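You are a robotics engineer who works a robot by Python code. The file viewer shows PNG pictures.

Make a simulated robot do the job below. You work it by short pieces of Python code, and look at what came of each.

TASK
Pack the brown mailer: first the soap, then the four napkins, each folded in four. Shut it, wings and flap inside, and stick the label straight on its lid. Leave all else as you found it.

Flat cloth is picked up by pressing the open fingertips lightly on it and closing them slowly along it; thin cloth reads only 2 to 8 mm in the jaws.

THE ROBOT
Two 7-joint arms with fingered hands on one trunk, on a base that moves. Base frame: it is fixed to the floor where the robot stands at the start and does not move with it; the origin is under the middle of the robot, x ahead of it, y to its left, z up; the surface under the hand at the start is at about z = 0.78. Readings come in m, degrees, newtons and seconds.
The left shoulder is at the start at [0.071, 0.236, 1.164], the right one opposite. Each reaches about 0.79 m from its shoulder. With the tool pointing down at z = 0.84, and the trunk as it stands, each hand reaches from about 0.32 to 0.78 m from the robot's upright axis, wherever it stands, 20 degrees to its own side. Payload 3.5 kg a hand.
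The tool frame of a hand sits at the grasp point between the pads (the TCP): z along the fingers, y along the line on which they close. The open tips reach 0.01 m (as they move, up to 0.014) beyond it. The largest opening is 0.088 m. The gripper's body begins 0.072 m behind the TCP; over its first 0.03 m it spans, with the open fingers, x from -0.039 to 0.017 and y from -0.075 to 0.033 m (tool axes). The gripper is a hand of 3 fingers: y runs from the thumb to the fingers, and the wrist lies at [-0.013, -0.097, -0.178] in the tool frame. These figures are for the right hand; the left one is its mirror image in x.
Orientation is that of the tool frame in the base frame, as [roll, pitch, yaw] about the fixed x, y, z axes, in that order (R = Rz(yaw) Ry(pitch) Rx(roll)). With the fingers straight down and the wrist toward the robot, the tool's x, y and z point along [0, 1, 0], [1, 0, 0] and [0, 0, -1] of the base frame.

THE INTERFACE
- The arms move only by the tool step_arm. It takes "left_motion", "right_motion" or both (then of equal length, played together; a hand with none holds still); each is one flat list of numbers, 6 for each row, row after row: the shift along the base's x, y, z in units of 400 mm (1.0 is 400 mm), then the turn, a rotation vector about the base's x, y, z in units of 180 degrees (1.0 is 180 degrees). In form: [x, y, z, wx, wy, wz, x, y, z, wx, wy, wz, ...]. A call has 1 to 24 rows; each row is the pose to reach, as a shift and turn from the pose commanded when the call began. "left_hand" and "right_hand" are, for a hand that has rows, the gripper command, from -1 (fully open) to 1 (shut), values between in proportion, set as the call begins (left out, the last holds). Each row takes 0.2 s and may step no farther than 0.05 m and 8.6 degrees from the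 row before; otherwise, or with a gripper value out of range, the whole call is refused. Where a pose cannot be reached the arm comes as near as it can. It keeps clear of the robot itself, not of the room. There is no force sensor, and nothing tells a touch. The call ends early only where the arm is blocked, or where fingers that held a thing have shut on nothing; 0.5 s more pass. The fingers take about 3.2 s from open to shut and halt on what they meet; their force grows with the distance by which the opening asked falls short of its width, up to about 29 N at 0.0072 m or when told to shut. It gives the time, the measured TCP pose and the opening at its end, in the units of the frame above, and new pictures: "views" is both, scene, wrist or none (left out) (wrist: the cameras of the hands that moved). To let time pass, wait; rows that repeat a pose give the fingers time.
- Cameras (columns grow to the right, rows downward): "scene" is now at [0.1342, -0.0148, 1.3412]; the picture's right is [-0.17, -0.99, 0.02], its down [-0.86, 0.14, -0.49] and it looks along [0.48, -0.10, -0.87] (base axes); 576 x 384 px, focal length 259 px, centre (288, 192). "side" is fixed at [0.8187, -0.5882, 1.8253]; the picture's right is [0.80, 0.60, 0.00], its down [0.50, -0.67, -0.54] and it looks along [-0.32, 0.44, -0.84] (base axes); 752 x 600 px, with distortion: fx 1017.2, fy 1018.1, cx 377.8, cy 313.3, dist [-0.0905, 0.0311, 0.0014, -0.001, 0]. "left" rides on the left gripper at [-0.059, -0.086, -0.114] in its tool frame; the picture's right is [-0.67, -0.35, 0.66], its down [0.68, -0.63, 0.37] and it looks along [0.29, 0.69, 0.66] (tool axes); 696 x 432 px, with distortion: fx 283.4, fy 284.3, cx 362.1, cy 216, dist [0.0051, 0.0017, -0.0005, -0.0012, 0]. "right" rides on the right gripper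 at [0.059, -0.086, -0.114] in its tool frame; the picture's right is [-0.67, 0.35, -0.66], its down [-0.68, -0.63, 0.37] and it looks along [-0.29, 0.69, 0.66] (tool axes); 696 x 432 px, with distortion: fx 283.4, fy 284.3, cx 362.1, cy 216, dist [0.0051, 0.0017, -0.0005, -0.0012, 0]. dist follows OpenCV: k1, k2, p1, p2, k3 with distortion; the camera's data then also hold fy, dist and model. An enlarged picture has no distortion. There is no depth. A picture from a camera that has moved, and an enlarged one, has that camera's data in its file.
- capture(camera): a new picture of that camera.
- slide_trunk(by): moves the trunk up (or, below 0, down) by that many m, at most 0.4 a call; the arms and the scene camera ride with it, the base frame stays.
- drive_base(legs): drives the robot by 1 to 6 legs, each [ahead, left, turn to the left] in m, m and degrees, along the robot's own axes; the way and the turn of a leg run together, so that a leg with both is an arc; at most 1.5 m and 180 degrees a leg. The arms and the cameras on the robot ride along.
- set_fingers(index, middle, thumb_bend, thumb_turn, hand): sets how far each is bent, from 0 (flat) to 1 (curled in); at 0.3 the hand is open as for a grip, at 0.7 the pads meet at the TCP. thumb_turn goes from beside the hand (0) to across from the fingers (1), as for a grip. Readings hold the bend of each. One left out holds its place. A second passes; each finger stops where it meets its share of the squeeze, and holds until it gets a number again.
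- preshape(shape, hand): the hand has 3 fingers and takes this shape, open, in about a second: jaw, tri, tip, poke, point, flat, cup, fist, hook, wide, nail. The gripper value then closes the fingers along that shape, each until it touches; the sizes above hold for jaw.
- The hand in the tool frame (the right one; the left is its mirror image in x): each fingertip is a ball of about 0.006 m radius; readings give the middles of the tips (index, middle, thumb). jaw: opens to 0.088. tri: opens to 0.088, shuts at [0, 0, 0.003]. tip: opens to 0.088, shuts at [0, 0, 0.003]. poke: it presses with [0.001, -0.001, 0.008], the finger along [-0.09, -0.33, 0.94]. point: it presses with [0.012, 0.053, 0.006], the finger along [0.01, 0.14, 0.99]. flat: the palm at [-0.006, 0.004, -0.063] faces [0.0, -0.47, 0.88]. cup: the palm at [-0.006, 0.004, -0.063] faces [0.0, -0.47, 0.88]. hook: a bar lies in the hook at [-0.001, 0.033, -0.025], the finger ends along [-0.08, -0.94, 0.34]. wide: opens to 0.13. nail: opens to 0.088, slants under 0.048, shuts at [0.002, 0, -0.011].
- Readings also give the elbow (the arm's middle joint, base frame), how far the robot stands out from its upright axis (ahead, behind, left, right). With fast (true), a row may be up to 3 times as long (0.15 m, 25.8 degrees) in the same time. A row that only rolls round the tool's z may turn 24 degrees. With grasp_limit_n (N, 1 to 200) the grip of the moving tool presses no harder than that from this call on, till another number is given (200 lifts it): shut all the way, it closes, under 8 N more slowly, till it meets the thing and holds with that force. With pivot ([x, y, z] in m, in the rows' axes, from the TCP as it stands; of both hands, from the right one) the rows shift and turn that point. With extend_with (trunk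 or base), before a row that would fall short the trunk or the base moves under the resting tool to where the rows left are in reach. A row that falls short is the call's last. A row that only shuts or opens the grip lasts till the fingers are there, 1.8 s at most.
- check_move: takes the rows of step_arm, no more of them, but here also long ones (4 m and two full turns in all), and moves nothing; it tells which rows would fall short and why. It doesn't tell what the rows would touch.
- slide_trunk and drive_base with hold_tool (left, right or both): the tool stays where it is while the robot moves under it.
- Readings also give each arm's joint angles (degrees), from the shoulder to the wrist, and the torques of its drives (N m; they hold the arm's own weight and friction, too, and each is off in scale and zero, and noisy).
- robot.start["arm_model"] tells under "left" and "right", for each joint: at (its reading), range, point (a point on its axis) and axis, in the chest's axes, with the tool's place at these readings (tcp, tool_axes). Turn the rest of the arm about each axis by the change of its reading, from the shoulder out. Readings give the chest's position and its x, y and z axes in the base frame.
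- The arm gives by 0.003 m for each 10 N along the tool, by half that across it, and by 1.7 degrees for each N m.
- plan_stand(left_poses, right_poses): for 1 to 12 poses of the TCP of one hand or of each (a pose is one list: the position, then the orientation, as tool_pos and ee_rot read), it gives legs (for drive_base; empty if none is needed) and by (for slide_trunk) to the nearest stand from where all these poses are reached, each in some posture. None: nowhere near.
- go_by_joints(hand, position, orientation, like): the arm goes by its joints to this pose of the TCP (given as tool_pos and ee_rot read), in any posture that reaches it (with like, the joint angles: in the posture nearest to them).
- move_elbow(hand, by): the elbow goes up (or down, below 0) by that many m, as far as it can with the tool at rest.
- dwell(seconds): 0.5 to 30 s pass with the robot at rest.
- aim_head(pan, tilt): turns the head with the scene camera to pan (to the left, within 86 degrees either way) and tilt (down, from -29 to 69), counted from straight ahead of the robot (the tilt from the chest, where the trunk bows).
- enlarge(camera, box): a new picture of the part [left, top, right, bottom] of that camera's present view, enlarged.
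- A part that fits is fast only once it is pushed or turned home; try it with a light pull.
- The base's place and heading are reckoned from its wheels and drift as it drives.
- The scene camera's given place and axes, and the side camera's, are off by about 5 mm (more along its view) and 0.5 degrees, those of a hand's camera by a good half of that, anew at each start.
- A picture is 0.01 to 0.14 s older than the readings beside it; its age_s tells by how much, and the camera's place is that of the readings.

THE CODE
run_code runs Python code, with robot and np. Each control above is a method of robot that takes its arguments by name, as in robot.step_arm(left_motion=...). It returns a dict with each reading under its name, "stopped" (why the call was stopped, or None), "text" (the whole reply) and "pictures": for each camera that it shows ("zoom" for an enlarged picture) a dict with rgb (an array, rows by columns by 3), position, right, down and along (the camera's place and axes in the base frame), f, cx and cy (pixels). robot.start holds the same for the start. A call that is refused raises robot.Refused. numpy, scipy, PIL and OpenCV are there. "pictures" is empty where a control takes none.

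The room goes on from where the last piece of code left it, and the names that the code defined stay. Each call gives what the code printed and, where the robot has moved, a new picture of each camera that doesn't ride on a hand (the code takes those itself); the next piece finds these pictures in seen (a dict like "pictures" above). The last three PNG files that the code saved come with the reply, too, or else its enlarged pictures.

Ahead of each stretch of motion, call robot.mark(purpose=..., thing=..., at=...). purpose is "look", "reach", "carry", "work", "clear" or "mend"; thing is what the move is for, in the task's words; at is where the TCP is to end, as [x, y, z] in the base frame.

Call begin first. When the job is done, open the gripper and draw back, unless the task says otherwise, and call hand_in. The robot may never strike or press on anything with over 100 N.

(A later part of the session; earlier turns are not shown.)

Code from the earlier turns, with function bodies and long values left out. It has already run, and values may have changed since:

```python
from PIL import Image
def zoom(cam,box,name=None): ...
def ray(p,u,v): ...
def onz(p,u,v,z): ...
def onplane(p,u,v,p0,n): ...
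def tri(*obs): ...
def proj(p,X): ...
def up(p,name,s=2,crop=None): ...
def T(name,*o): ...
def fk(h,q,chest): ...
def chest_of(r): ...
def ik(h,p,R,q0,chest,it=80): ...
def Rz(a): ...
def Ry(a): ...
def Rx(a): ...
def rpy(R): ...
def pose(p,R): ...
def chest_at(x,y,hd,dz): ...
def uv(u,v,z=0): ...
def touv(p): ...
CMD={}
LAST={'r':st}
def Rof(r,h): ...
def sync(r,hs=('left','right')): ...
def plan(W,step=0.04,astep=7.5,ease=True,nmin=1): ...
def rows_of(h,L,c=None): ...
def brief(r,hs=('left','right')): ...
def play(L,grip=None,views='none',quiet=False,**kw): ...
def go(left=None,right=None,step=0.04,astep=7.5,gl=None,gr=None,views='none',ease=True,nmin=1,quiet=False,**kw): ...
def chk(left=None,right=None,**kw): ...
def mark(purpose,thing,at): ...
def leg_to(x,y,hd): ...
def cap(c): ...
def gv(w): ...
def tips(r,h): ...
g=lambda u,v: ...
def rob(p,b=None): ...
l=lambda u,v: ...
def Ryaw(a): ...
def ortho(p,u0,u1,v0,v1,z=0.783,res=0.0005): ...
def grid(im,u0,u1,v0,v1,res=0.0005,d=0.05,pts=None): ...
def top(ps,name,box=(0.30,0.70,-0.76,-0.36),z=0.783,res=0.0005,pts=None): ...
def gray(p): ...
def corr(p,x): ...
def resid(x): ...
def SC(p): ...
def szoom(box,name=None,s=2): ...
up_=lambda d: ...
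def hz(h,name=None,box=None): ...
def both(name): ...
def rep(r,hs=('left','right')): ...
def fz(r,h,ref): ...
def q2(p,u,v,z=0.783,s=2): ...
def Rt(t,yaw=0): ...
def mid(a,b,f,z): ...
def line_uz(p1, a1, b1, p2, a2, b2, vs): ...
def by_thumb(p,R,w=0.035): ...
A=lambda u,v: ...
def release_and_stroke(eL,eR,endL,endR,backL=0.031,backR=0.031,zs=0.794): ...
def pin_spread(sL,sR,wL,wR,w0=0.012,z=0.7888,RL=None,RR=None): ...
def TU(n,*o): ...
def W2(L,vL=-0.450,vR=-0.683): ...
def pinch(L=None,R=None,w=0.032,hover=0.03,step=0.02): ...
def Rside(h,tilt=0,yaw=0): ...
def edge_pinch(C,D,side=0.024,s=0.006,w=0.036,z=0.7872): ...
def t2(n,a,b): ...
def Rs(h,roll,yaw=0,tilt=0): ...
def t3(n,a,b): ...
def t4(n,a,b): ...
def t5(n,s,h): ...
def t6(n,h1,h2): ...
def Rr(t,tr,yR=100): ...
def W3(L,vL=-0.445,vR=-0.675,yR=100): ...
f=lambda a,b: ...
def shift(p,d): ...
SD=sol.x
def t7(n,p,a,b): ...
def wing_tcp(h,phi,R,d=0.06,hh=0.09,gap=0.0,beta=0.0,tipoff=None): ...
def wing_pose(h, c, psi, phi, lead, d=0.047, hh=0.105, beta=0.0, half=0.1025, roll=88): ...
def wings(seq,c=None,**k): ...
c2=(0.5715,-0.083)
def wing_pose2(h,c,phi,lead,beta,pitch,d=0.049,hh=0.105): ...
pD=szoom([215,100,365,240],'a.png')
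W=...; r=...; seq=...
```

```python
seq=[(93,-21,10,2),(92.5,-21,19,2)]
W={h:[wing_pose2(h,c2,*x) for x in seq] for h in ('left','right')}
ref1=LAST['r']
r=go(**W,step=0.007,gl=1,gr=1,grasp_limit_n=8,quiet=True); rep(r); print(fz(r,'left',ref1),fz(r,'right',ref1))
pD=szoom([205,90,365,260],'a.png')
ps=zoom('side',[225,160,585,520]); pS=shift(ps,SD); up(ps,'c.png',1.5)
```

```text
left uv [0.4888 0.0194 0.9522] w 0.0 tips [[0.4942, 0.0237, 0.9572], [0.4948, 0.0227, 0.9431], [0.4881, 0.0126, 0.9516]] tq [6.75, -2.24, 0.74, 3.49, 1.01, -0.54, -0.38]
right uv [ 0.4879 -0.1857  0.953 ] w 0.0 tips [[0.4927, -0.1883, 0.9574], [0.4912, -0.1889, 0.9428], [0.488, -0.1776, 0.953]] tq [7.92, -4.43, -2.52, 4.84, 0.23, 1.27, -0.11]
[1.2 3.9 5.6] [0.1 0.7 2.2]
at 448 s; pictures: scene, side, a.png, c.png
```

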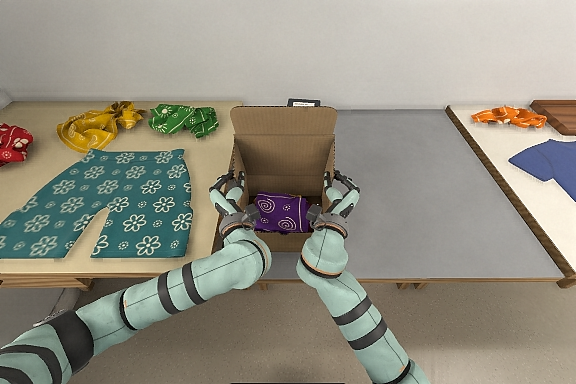

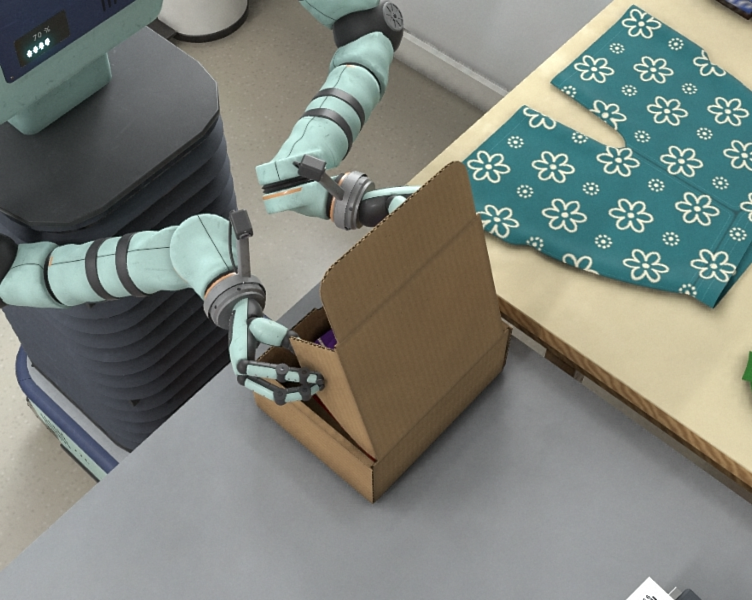

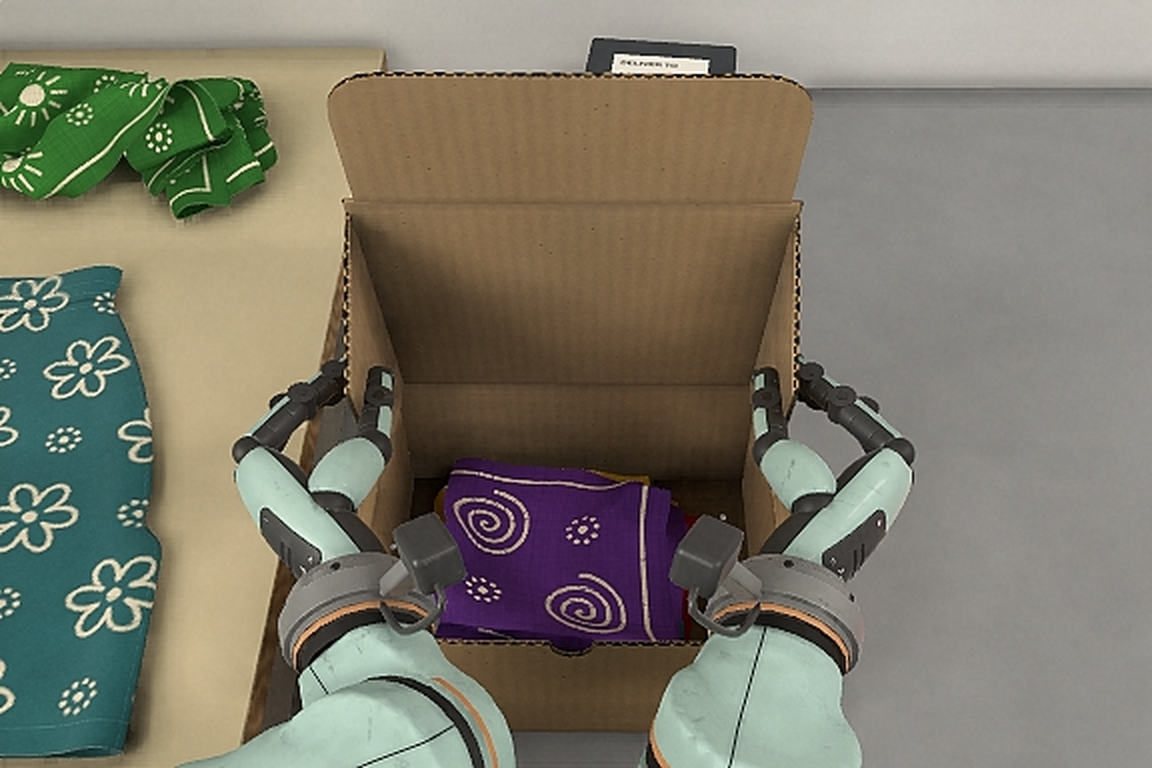

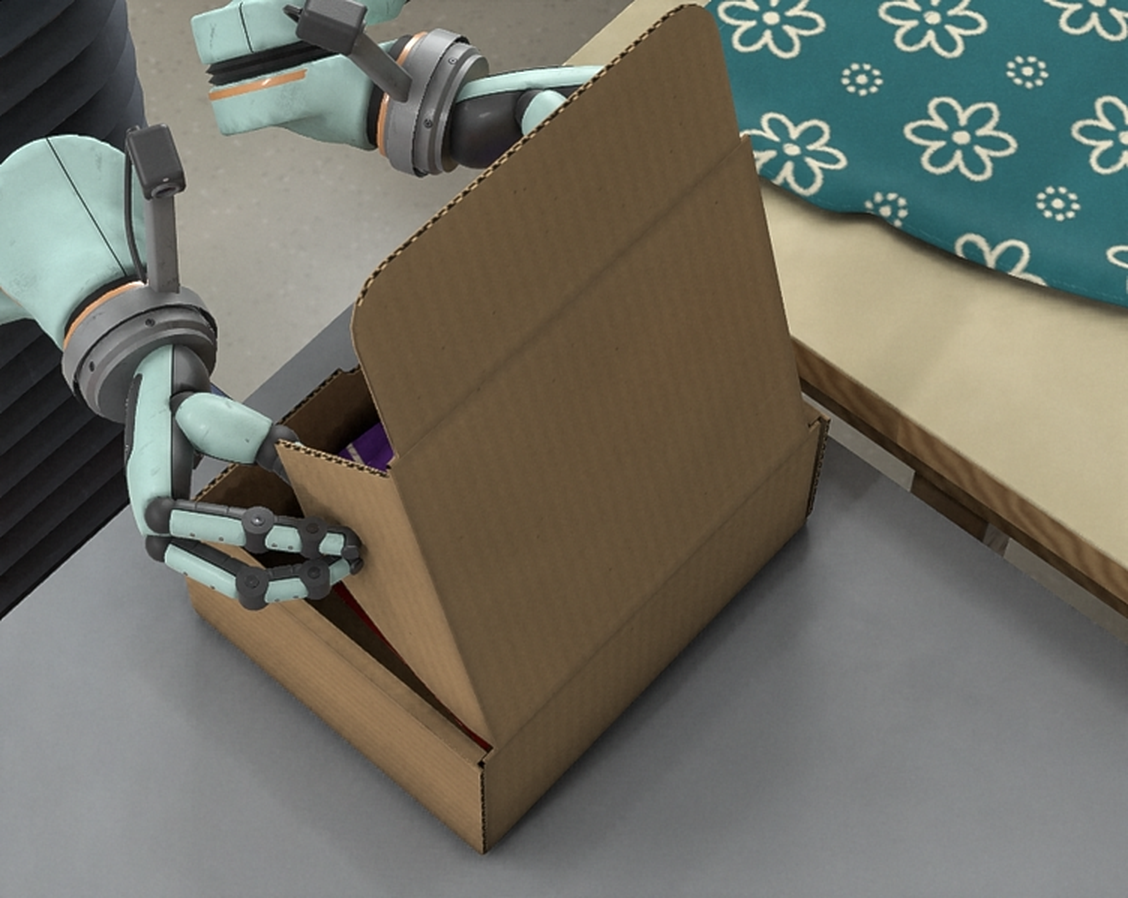

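```python
p=szoom([168,100,408,340],'s.png',s=1.5)
pz=zoom('side',[100,160,460,520]); up(pz,'d.png',1.3)
a,b=both('h.png')
print(c2)
for beta in (26,33,40,45):
    r=chk(left=[wing_pose2('left',c2,90,-20,beta,2)],right=[wing_pose2('right',c2,90,-20,beta,2)],step=0.01)
    print(beta, touv(wing_pose2('left',c2,90,-20,beta,2)[0]))
```

```text
(0.5715, -0.083)
2 rows; ['every row is in reach']
26 [0.479  0.0215 0.9409]
5 rows; ['every row is in reach']
33 [0.4707 0.0215 0.9294]
6 rows; ['every row is in reach']
40 [0.464  0.0215 0.917 ]
7 rows; ['every row is in reach']
45 [0.4601 0.0215 0.9076]
at 448 s; pictures: scene, side, s.png, d.png, h.png
```

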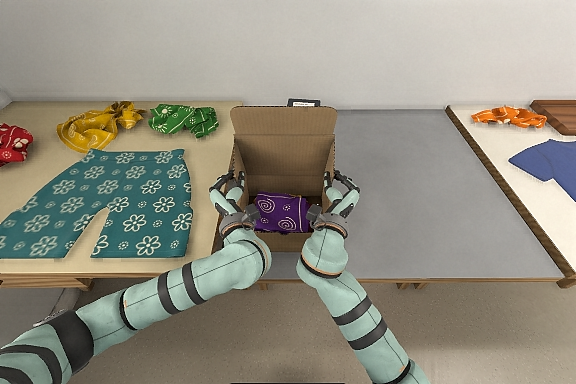

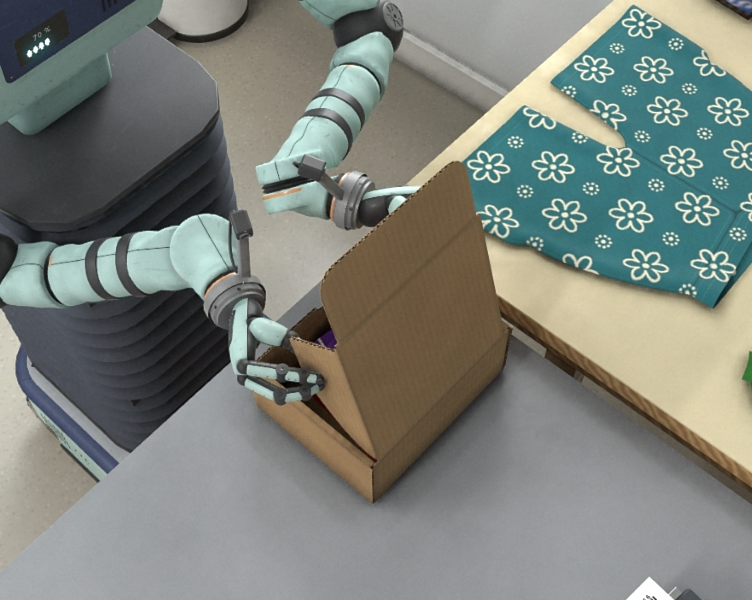

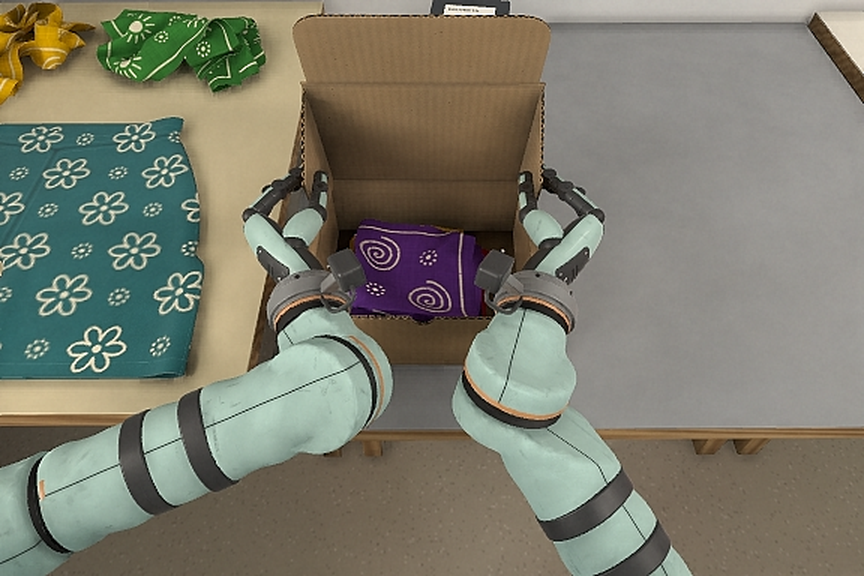

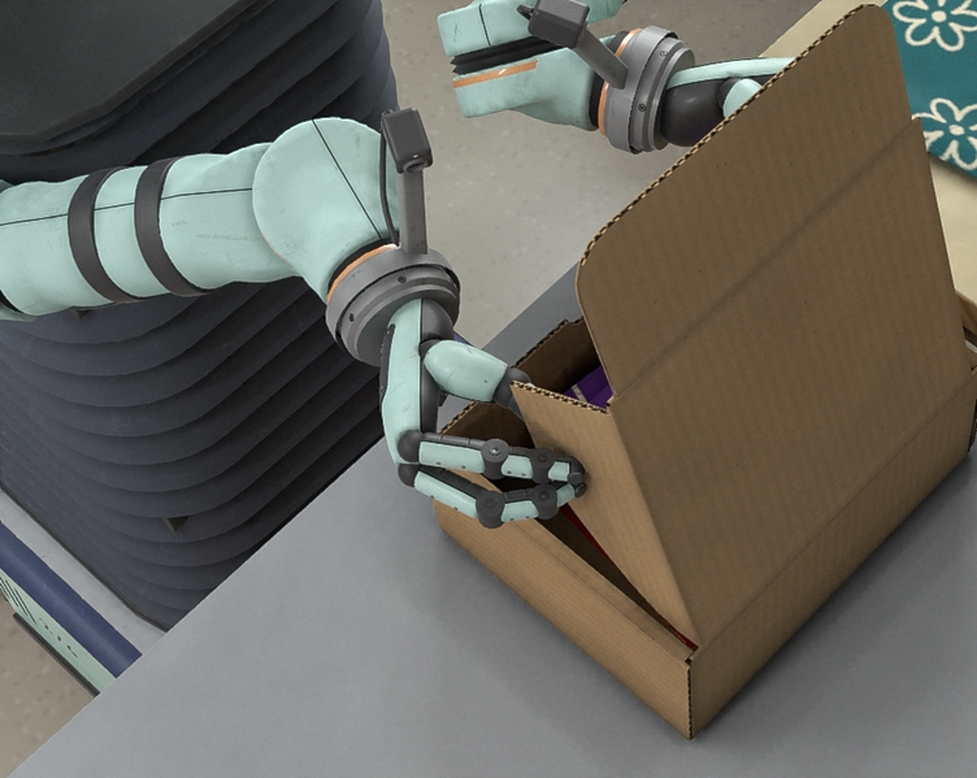

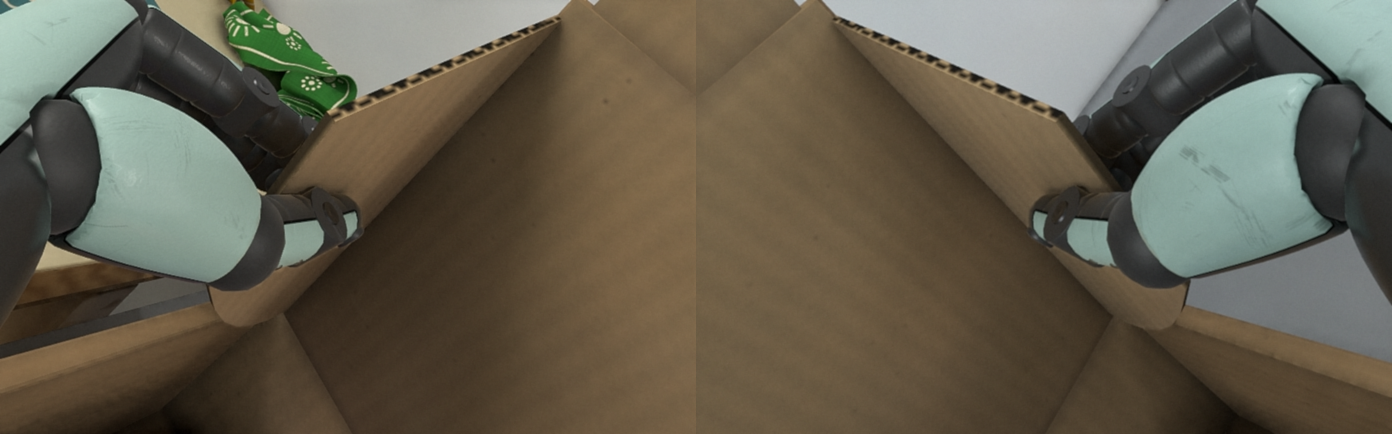

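```python
ref=LAST['r']
Lw=[wing_pose2('left',c2,92,-21,25,2),wing_pose2('left',c2,90.5,-20,34,2)]
Rw=[wing_pose2('right',c2,92,-21,25,2),wing_pose2('right',c2,90.5,-20,34,2)]
r=chk(left=Lw,right=Rw,step=0.008)
if 'fall short' not in r['text']:
    mark('work','lid with its wings',Rw[-1][0])
    r=go(left=Lw,right=Rw,step=0.008,quiet=True); rep(r); brief(r); print(r['stopped'],fz(r,'left',ref),fz(r,'right',ref))
p=szoom([168,100,408,340],'s.png',s=1.5)
pz=zoom('side',[100,160,460,520]); up(pz,'d.png',1.3)
a,b=both('h.png')
```

```text
5 rows; ['every row is in reach']
left uv [0.4698 0.021  0.9288] w 0.0 tips [[0.4746, 0.0246, 0.934], [0.4758, 0.0243, 0.9196], [0.4691, 0.0131, 0.9286]] tq [7.13, -0.75, 1.78, 4.05, 0.62, -0.62, -0.33]
right uv [ 0.4691 -0.1868  0.9293] w 0.0003 tips [[0.4738, -0.1893, 0.9337], [0.4723, -0.1901, 0.9206], [0.467, -0.1775, 0.9294]] tq [6.13, -5.12, -2.47, 4.8, 0.2, 1.04, -0.17]
left [0.4698, -0.02, 0.9288] [63.8, 89.6, 39.6] w 0.0 q [34.1, 27.8, -57.5, 107.4, 93.7, 104.6, -38.5] elb [0.17, 0.235, 0.912]
right [0.451, -0.227, 0.9293] [73.4, -89.0, 120.7] w 0.0003 q [10.9, -2.3, -28.8, 104.4, -60.7, -60.6, 173.1] elb [0.004, -0.304, 0.854]
None [ 2.1 -3.5 -2.7] [5.4 0.7 1. ]
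at 449 s; pictures: scene, side, s.png, d.png, h.png
```

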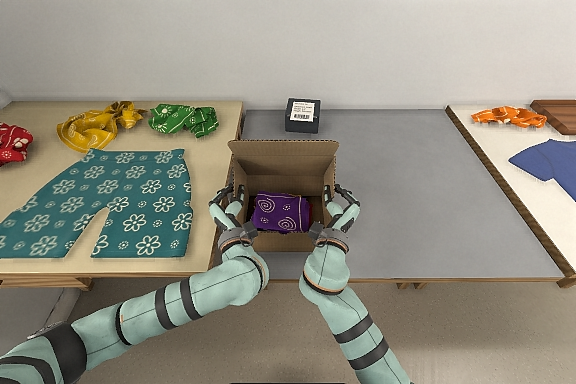

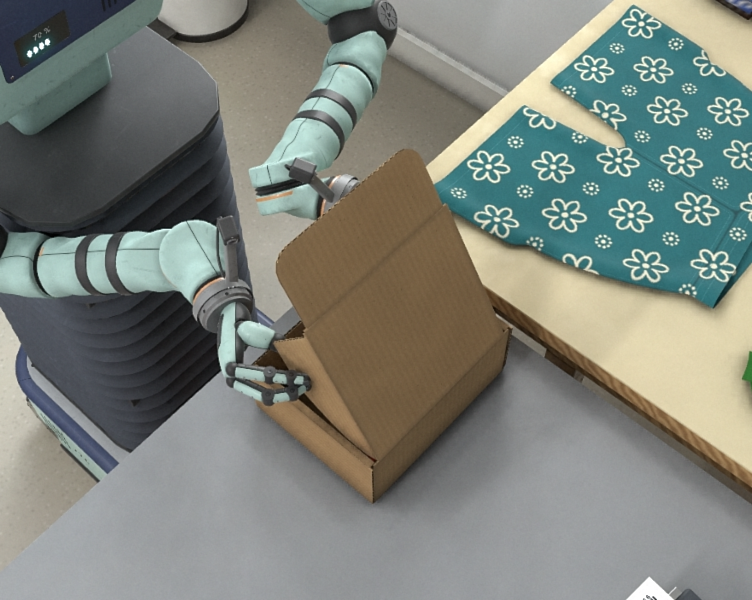

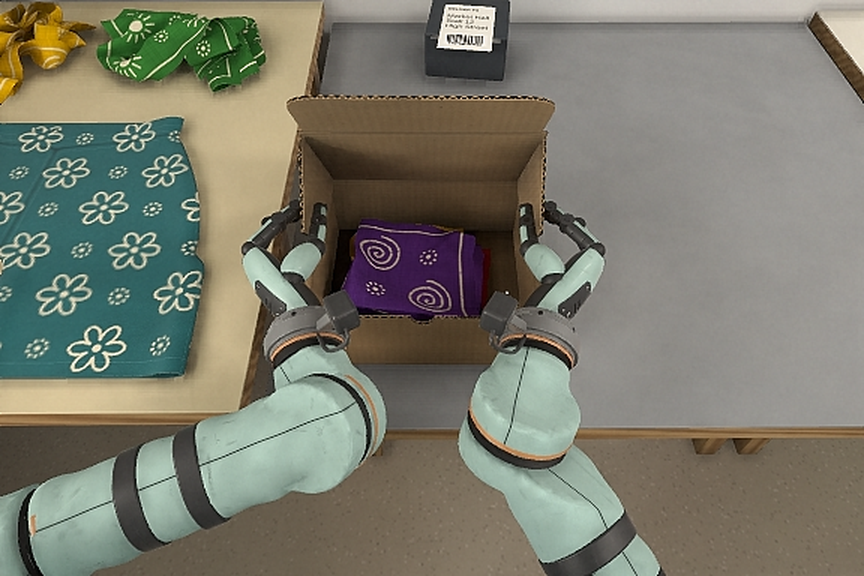

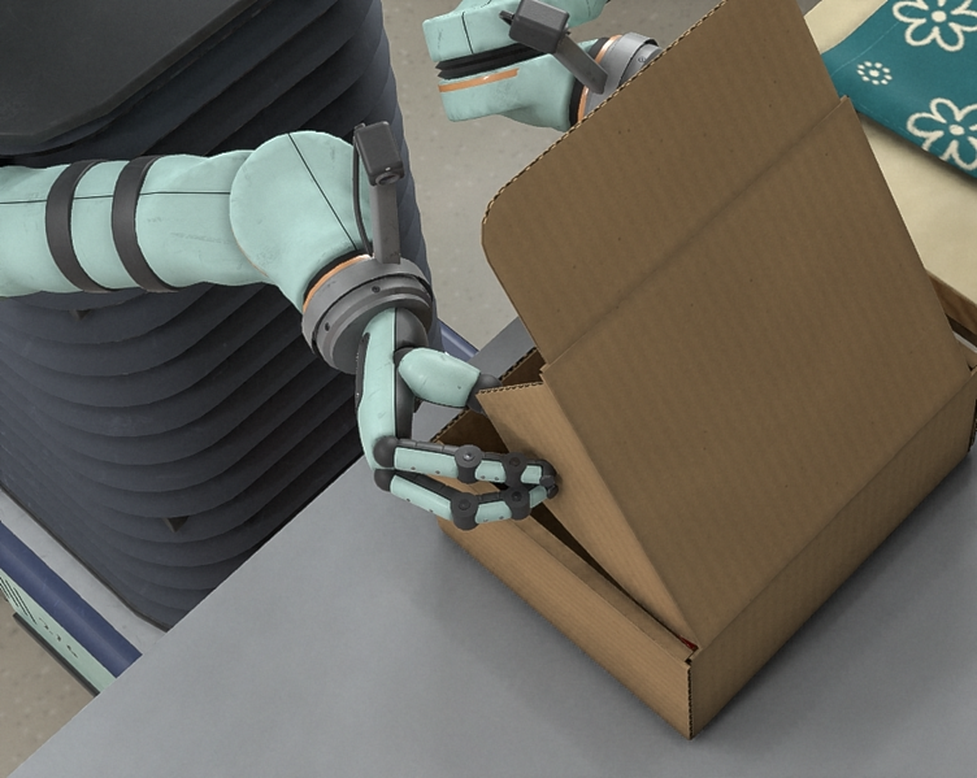

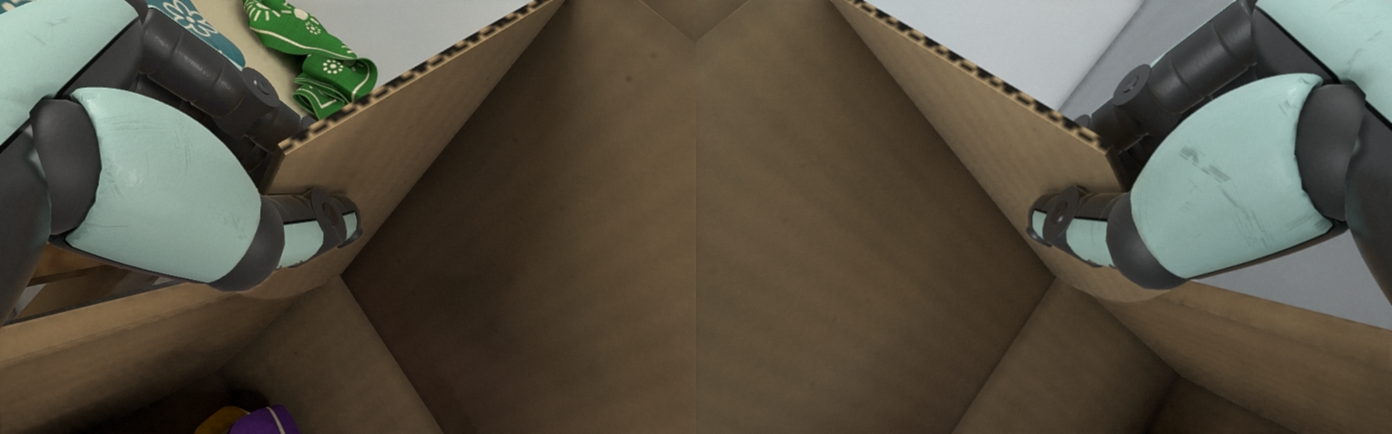

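```python
ps=zoom('side',[225,100,585,460]); pS=shift(ps,SD); up(ps,'d.png',1.5)
p=szoom([208,110,368,270],'s.png',s=2)
print(p['rgb'].shape, ps['rgb'].shape)
LL=0.176
def fl(beta,phi,r,v=None,c=None):
    c=c or c2
    b=np.radians(beta); a=np.radians(beta+phi)
    return np.array([c[0]-LL*np.sin(b)-r*np.sin(a), c[1] if v is None else v, 0.868+LL*np.cos(b)+r*np.cos(a)])
from PIL import ImageDraw
def overlay(pic,pts,name,s=1.5):
    im=Image.fromarray(pic['rgb']).resize((int(pic['rgb'].shape[1]*s),int(pic['rgb'].shape[0]*s)),Image.BICUBIC); d=ImageDraw.Draw(im)
    for line in pts:
        xy=[tuple(np.array(proj(pic,uv(*q))).ravel()[:2]*s) for q in line]
        d.line(xy,fill=(255,0,0),width=1)
    im.save(name)
def lidlines(beta,phi,c=None):
    c=c or c2
    return [[(c[0],c[1]-0.103,0.868),fl(beta,0,0,c[1]-0.103,c),fl(beta,0,0,c[1]+0.103,c),(c[0],c[1]+0.103,0.868),(c[0],c[1]-0.103,0.868)],
            [fl(beta,phi,0,c[1]-0.098,c),fl(beta,phi,0.079,c[1]-0.098,c),fl(beta,phi,0.079,c[1]+0.098,c),fl(beta,phi,0,c[1]+0.098,c)]]
overlay(p,lidlines(34,0),'s.png',2); overlay(pS,lidlines(34,0),'d.png',1.5)
def flap_pose(beta,phi,lead,r=0.05,v=-0.088,yaw=0,c=None):
    R=Rt(-(beta+phi+lead),yaw); X=uv(*fl(beta,phi,r,v,c))
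    return X-R@np.array([0,-0.001,0.003]),R
P0,R_0=CMD['right']
w1=(P0+uv(-0.045,-0.002,0.003),R_0)
w2=(P0+uv(-0.08,0.005,0.02),Rz(12)@R_0)
Ra=Rt(-50)
w3=(uv(0.375,-0.13,1.04),Rt(-70,10)@Rz(35))
w4=flap_pose(34,0,16,r=0.105)
w5=flap_pose(34,0,16,r=0.05)
r=chk(right=[w1,w2,w3,w4,w5],step=0.03)
print(r['text'])
```

```text
(384, 576, 3) (599, 752, 3)
19 rows; every row is in reach
every row is in reach
right fingertips at the last pose, as now bent (base frame): [[0.44, -0.12, 1.059], [0.438, -0.134, 1.061], [0.43, -0.124, 1.051]]
at 449 s; pictures: scene, side, s.png, d.png
```

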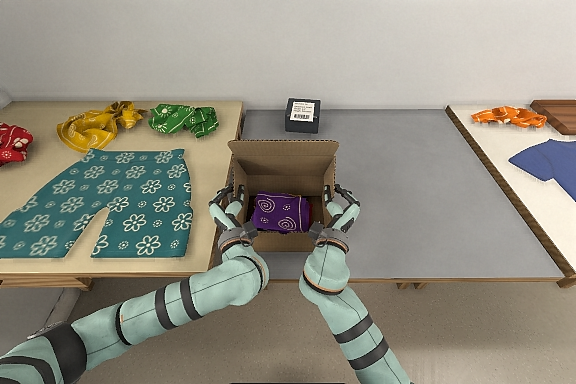

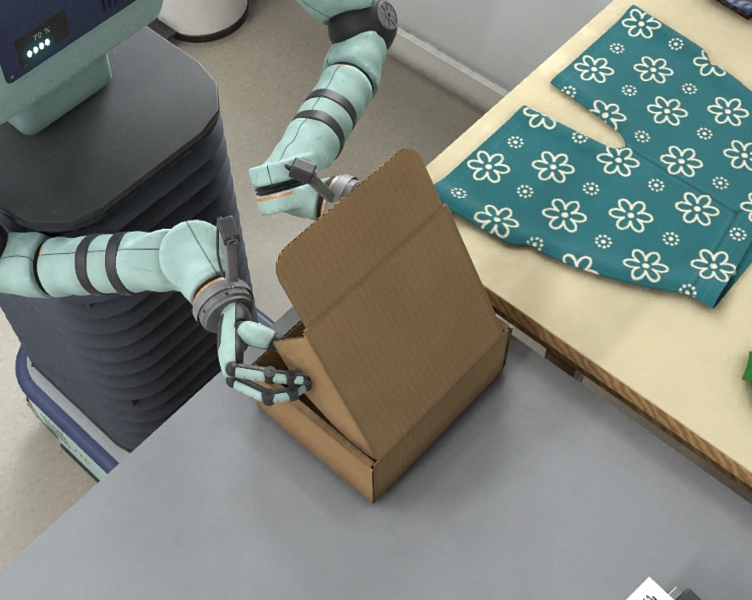

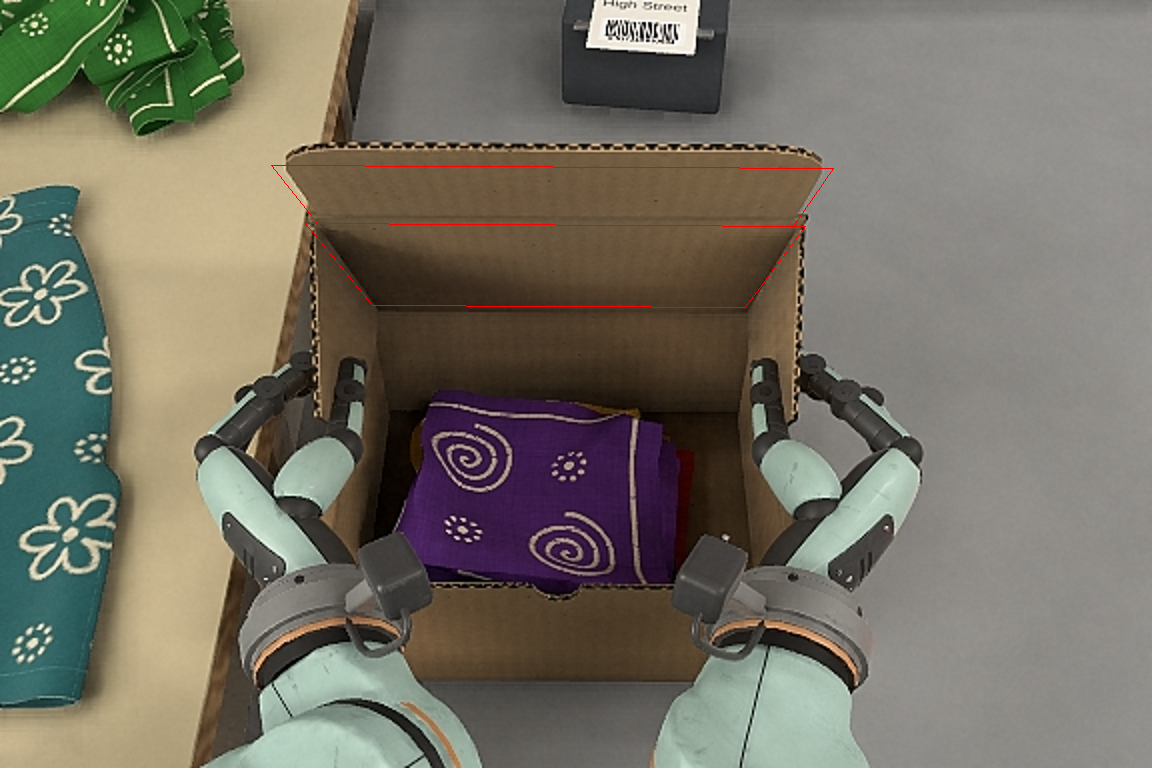

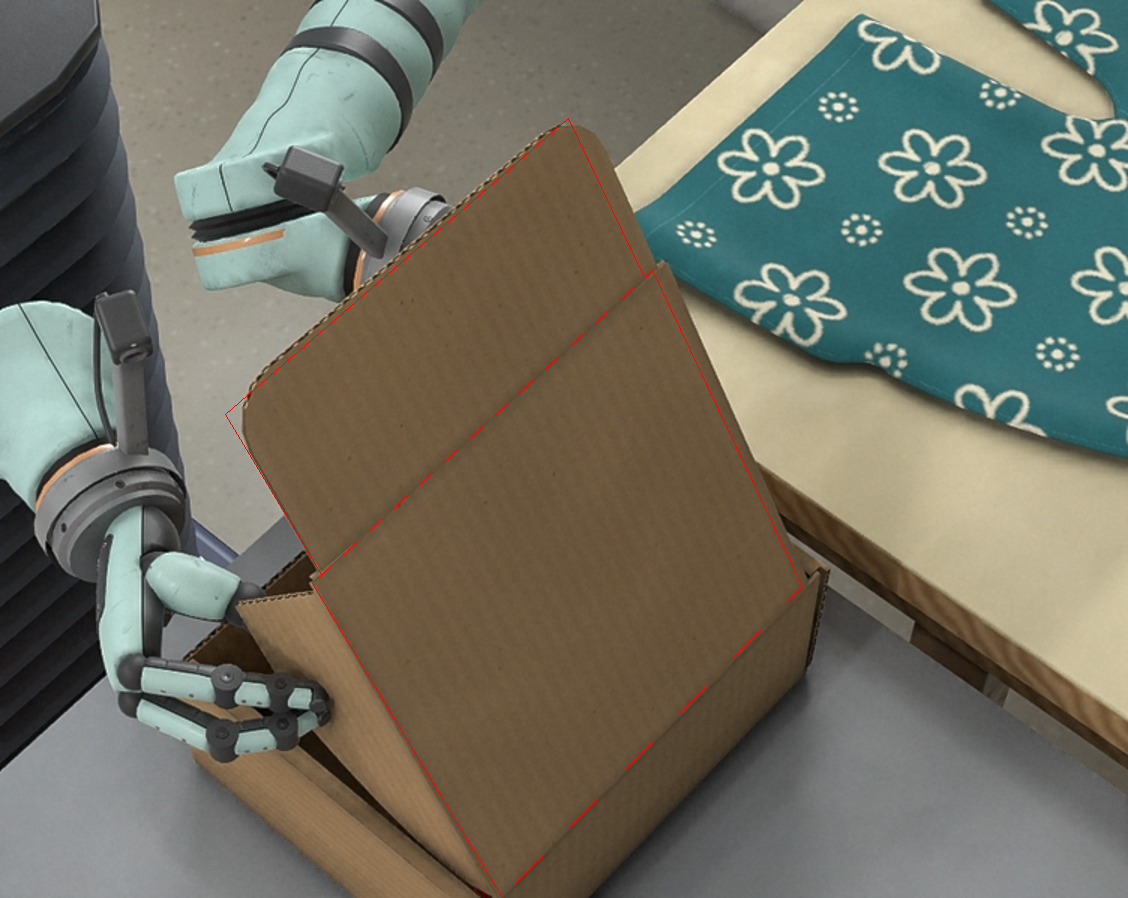

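```python
P0,R_0=CMD['right']
w1=(P0+uv(-0.045,-0.002,0.003),R_0)
w2=(P0+uv(-0.08,0.005,0.02),Rz(12)@R_0)
w3=(uv(0.365,-0.13,1.05),Rt(-70,10)@Rz(35))
w4=flap_pose(33,-3,18,r=0.112)
r=chk(right=[w1,w2,w3,w4],step=0.03)
if 'fall short' not in r['text']:
    mark('clear','right wing',w2[0])
    r=go(right=[(P0+uv(-0.001,0,0),R_0)],gr=gv(0.036),nmin=3,quiet=True); print(r['right_width'],r['stopped'])
    mark('reach','flap of the lid',w4[0])
    r=go(right=[w1,w2,w3,w4],step=0.03,quiet=True); rep(r); brief(r); print(r['stopped'])
ps=zoom('side',[225,100,585,460]); pS=shift(ps,SD)
p=szoom([208,90,368,270])
overlay(p,lidlines(33,-3),'s.png',1.6); overlay(pS,lidlines(33,-3),'d.png',1.3)
a,b=both('h.png')
```

```text
18 rows; every row is in reach
0.0368 None
left uv [0.4702 0.0209 0.9275] w 0.0 tips [[0.4749, 0.0222, 0.9343], [0.4748, 0.0239, 0.9188], [0.4702, 0.0126, 0.9275]] tq [7.84, 0.11, 3.61, 4.03, -0.15, -0.45, -0.19]
right uv [ 0.418  -0.0861  1.1165] w 0.0368 tips [[0.436, -0.0812, 1.1319], [0.4366, -0.0951, 1.1326], [0.4027, -0.0867, 1.0964]] tq [9.16, -2.73, 1.67, 3.14, -0.26, 0.29, 0.08]
left [0.4702, -0.0202, 0.9275] [90.0, 89.7, 65.5] w 0.0 q [34.0, 27.8, -57.6, 107.3, 93.9, 104.4, -38.3] elb [0.17, 0.235, 0.913]
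right [0.4089, -0.1222, 1.1165] [132.5, 0.1, 85.5] w 0.0368 q [46.2, -4.5, -36.0, 126.7, -2.3, -113.0, 66.7] elb [0.164, -0.275, 0.929]
None
at 456 s; pictures: scene, side, s.png, d.png, h.png
```

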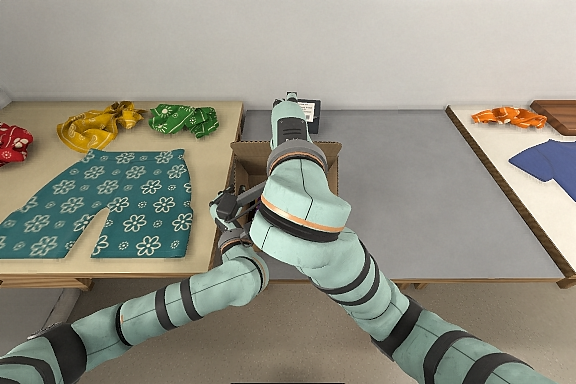

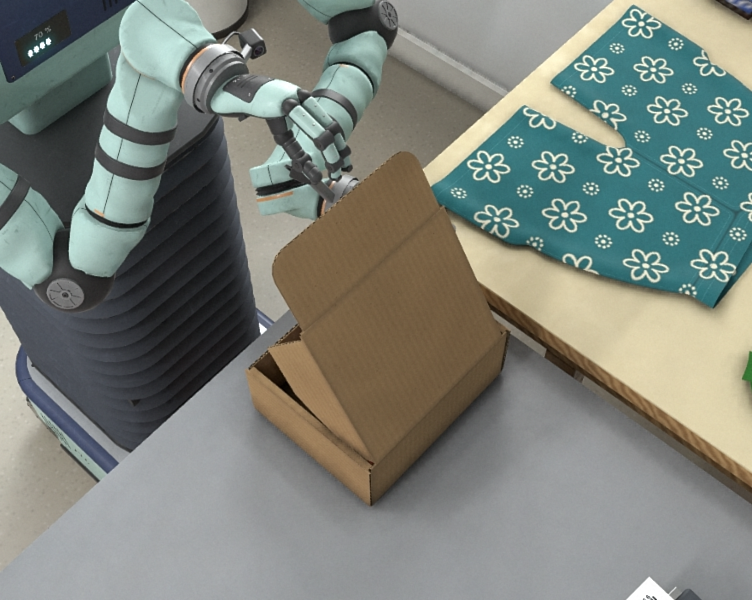

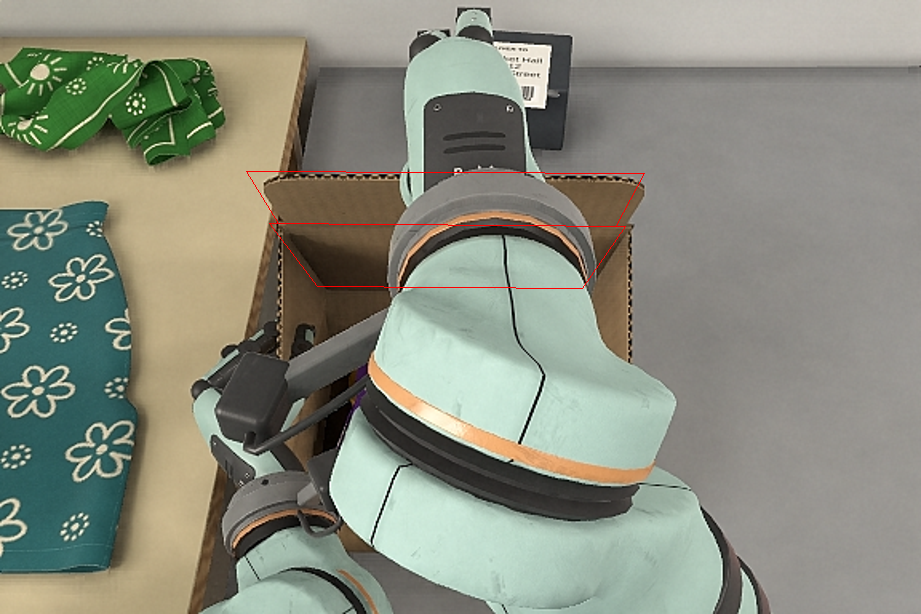

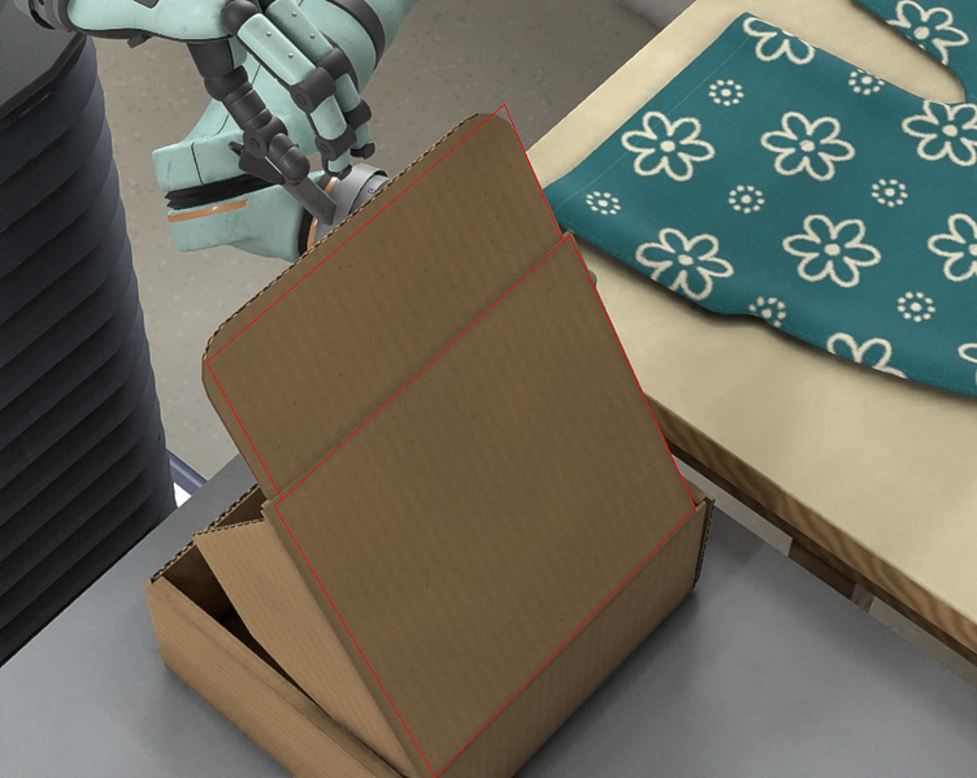

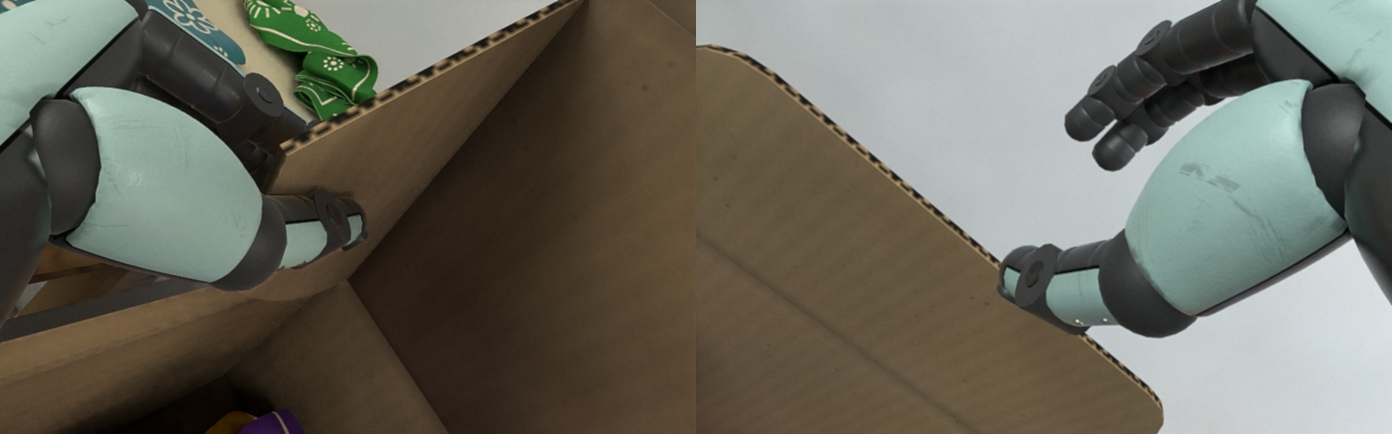

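```python
from scipy.optimize import least_squares
def bpt(x,which,s,r=0.0):
    # x=(cu,cv,psi,beta,phi); point on lid/flap; s along the crease (+left)
    b=np.radians(x[3]); a=np.radians(x[3]+x[4])
    if which=='lid': q=np.array([-r*np.sin(b),s,r*np.cos(b)])
    elif which=='flap': q=np.array([-LL*np.sin(b)-r*np.sin(a),s,LL*np.cos(b)+r*np.cos(a)])
    else: q=np.array([r[0],s,r[1]])
    q=Rz(x[2])@q
    return np.array([x[0]+q[0],x[1]+q[1],0.868+q[2]])
def pp(pic,q): return np.array(proj(pic,uv(*q))).ravel()[:2]
def dline(pic,A,B,px):
    a_,b_=pp(pic,A),pp(pic,B); d=(b_-a_)/np.linalg.norm(b_-a_); e=np.array(px)-a_
    return d[0]*e[1]-d[1]*e[0]
def lines2(x):
    return [[bpt(x,'lid',-0.103,0),bpt(x,'lid',-0.103,LL),bpt(x,'lid',0.103,LL),bpt(x,'lid',0.103,0),bpt(x,'lid',-0.103,0)],
            [bpt(x,'flap',-0.098,0),bpt(x,'flap',-0.098,0.079),bpt(x,'flap',0.098,0.079),bpt(x,'flap',0.098,0)],
            [bpt(x,'box',-0.116,(0.001,0.001)),bpt(x,'box',-0.116,(-0.180,0.001)),bpt(x,'box',0.113,(-0.180,0.001)),bpt(x,'box',0.113,(0.001,0.001))]]
def res(x):
    e=[]
    tipl=(bpt(x,'flap',-0.05,0.079),bpt(x,'flap',0.05,0.079)); crl=(bpt(x,'flap',-0.05,0),bpt(x,'flap',0.05,0)); hl=(bpt(x,'lid',-0.05,0),bpt(x,'lid',0.05,0))
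    for q in [(240,310),(330,234),(450,131)]: e.append(dline(pS,*tipl,np.array(q)/1.3))
    for q in [(320,177),(600,177)]: e.append(dline(p,*tipl,np.array(q)/1.6))
    for q in [(800,102),(900,183),(1100,351)]: e.append(0.3*dline(b,*tipl,np.array(q)-[696,0]))
    for q in [(720,254),(920,395)]: e.append(0.3*dline(b,*crl,np.array(q)-[696,0]))
    e+=list(pp(pS,bpt(x,'lid',-0.103,LL))-np.array([264,506])/1.3); e+=list(pp(pS,bpt(x,'lid',0.103,LL))-np.array([573,232])/1.3)
    e+=list(pp(pS,bpt(x,'lid',0.103,0))-np.array([695,511])/1.3)
    e+=list(pp(p,bpt(x,'lid',-0.103,LL))-np.array([631,226])/1.6)
    return np.array(e)
s_=least_squares(res,[0.5715,-0.083,0,33,-3]); X=s_.x; print(X.round(4),s_.fun.round(1))
overlay(p,lines2(X),'s.png',1.6); overlay(pS,lines2(X),'d.png',1.3); overlay(b,lines2(X)[1:2],'h.png',1.3)
```

```text
[ 0.5666 -0.0859 -1.1546 31.9656  1.347 ] [-2.5 -3.4 -5.6  1.3  4.6  0.1  0.8  1.  -3.4 -2.3  1.6 -4.3 -3.7  1.7 -5.5 -2.1 -1.8  1.7]
at 456 s; pictures: s.png, d.png, h.png
```

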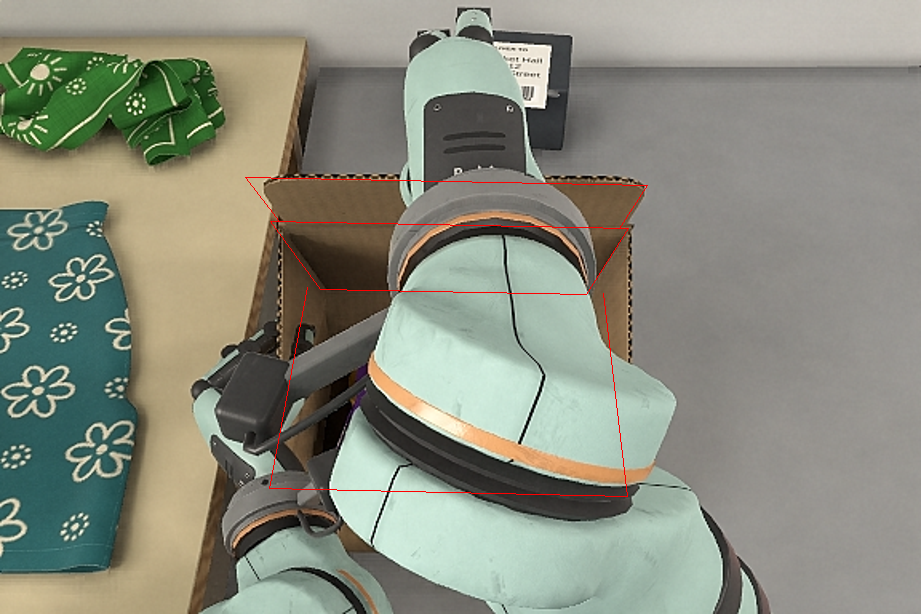

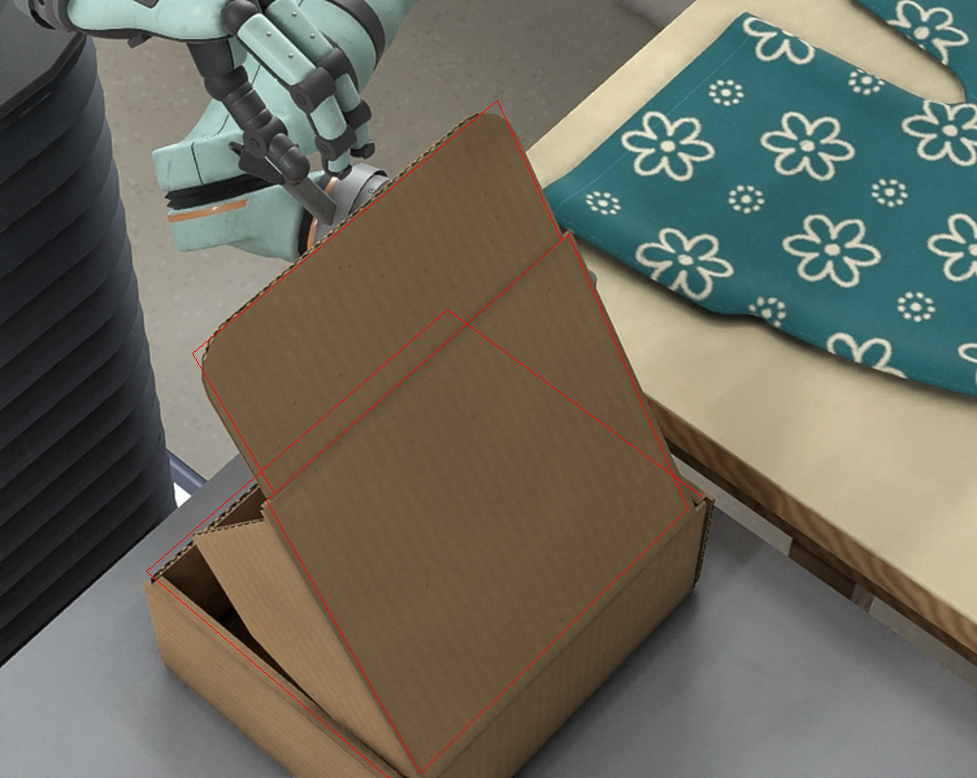

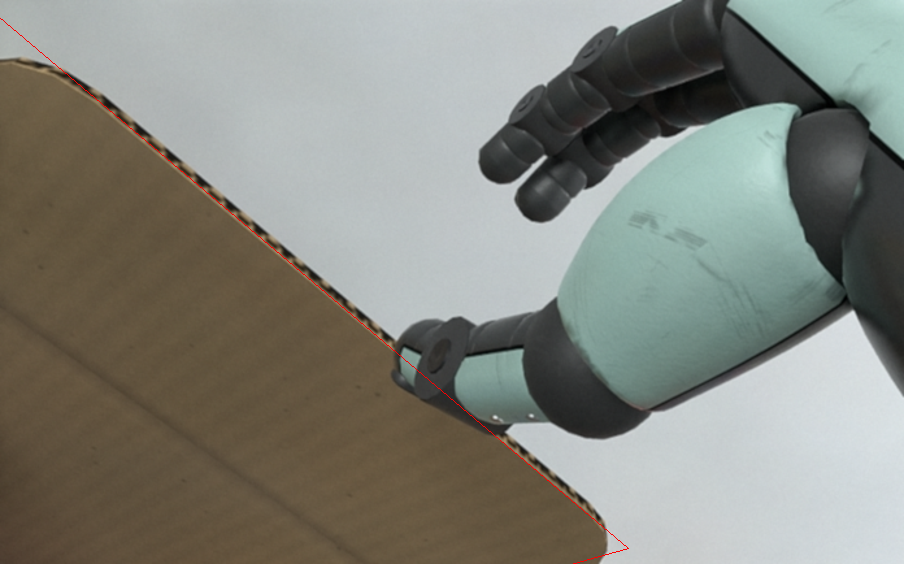

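```python
X0=np.array([0.5675,-0.0855,-1.2,32.5,0.0])
def fpose(beta,phi,lead,r=0.05,s=0.0,x=None):
    x=np.array(X0 if x is None else x,float); x[3]=beta; x[4]=phi
    R=Rt(-(beta+phi+lead),x[2]); Xp=uv(*bpt(x,'flap',s,r))
    return Xp-R@np.array([0,-0.001,0.003]),R
g0=fpose(32.5,0,20)
PL,RL=CMD['left']
l1=(PL+uv(-0.045,0.002,0.003),RL)
l2=(PL+uv(-0.08,0.0,0.015),Rz(-12)@RL)
l3=(uv(0.36,0.10,0.97),Rs('left',55,-15,-35))
l4=(uv(0.37,0.16,0.98),Rs('left',35,-10,-35))
print(np.round(touv(RL[:,2]),2),np.round(touv(RL[:,1]),2),np.round(touv(l4[1][:,2]),2),np.round(touv(l4[1][:,1]),2))
r1=chk(right=[g0],step=0.02)
r2=chk(left=[l1,l2,l3,l4],step=0.03)
seq=[g0,fpose(33,3,30),fpose(34,20,31),fpose(35,42,31),fpose(35,60,12),fpose(35,88,-16)]
r3=chk(left=[l1,l2,l3,l4,l4,l4],right=seq,step=0.03)
```

```text
[ 0.94 -0.33 -0.  ] [0.33 0.94 0.01] [ 0.48 -0.56 -0.67] [0.86 0.18 0.47]
5 rows; every row is in reach
14 rows; every row is in reach
17 rows; ['every row is in reach']
at 456 s; pictures: scene, side
```

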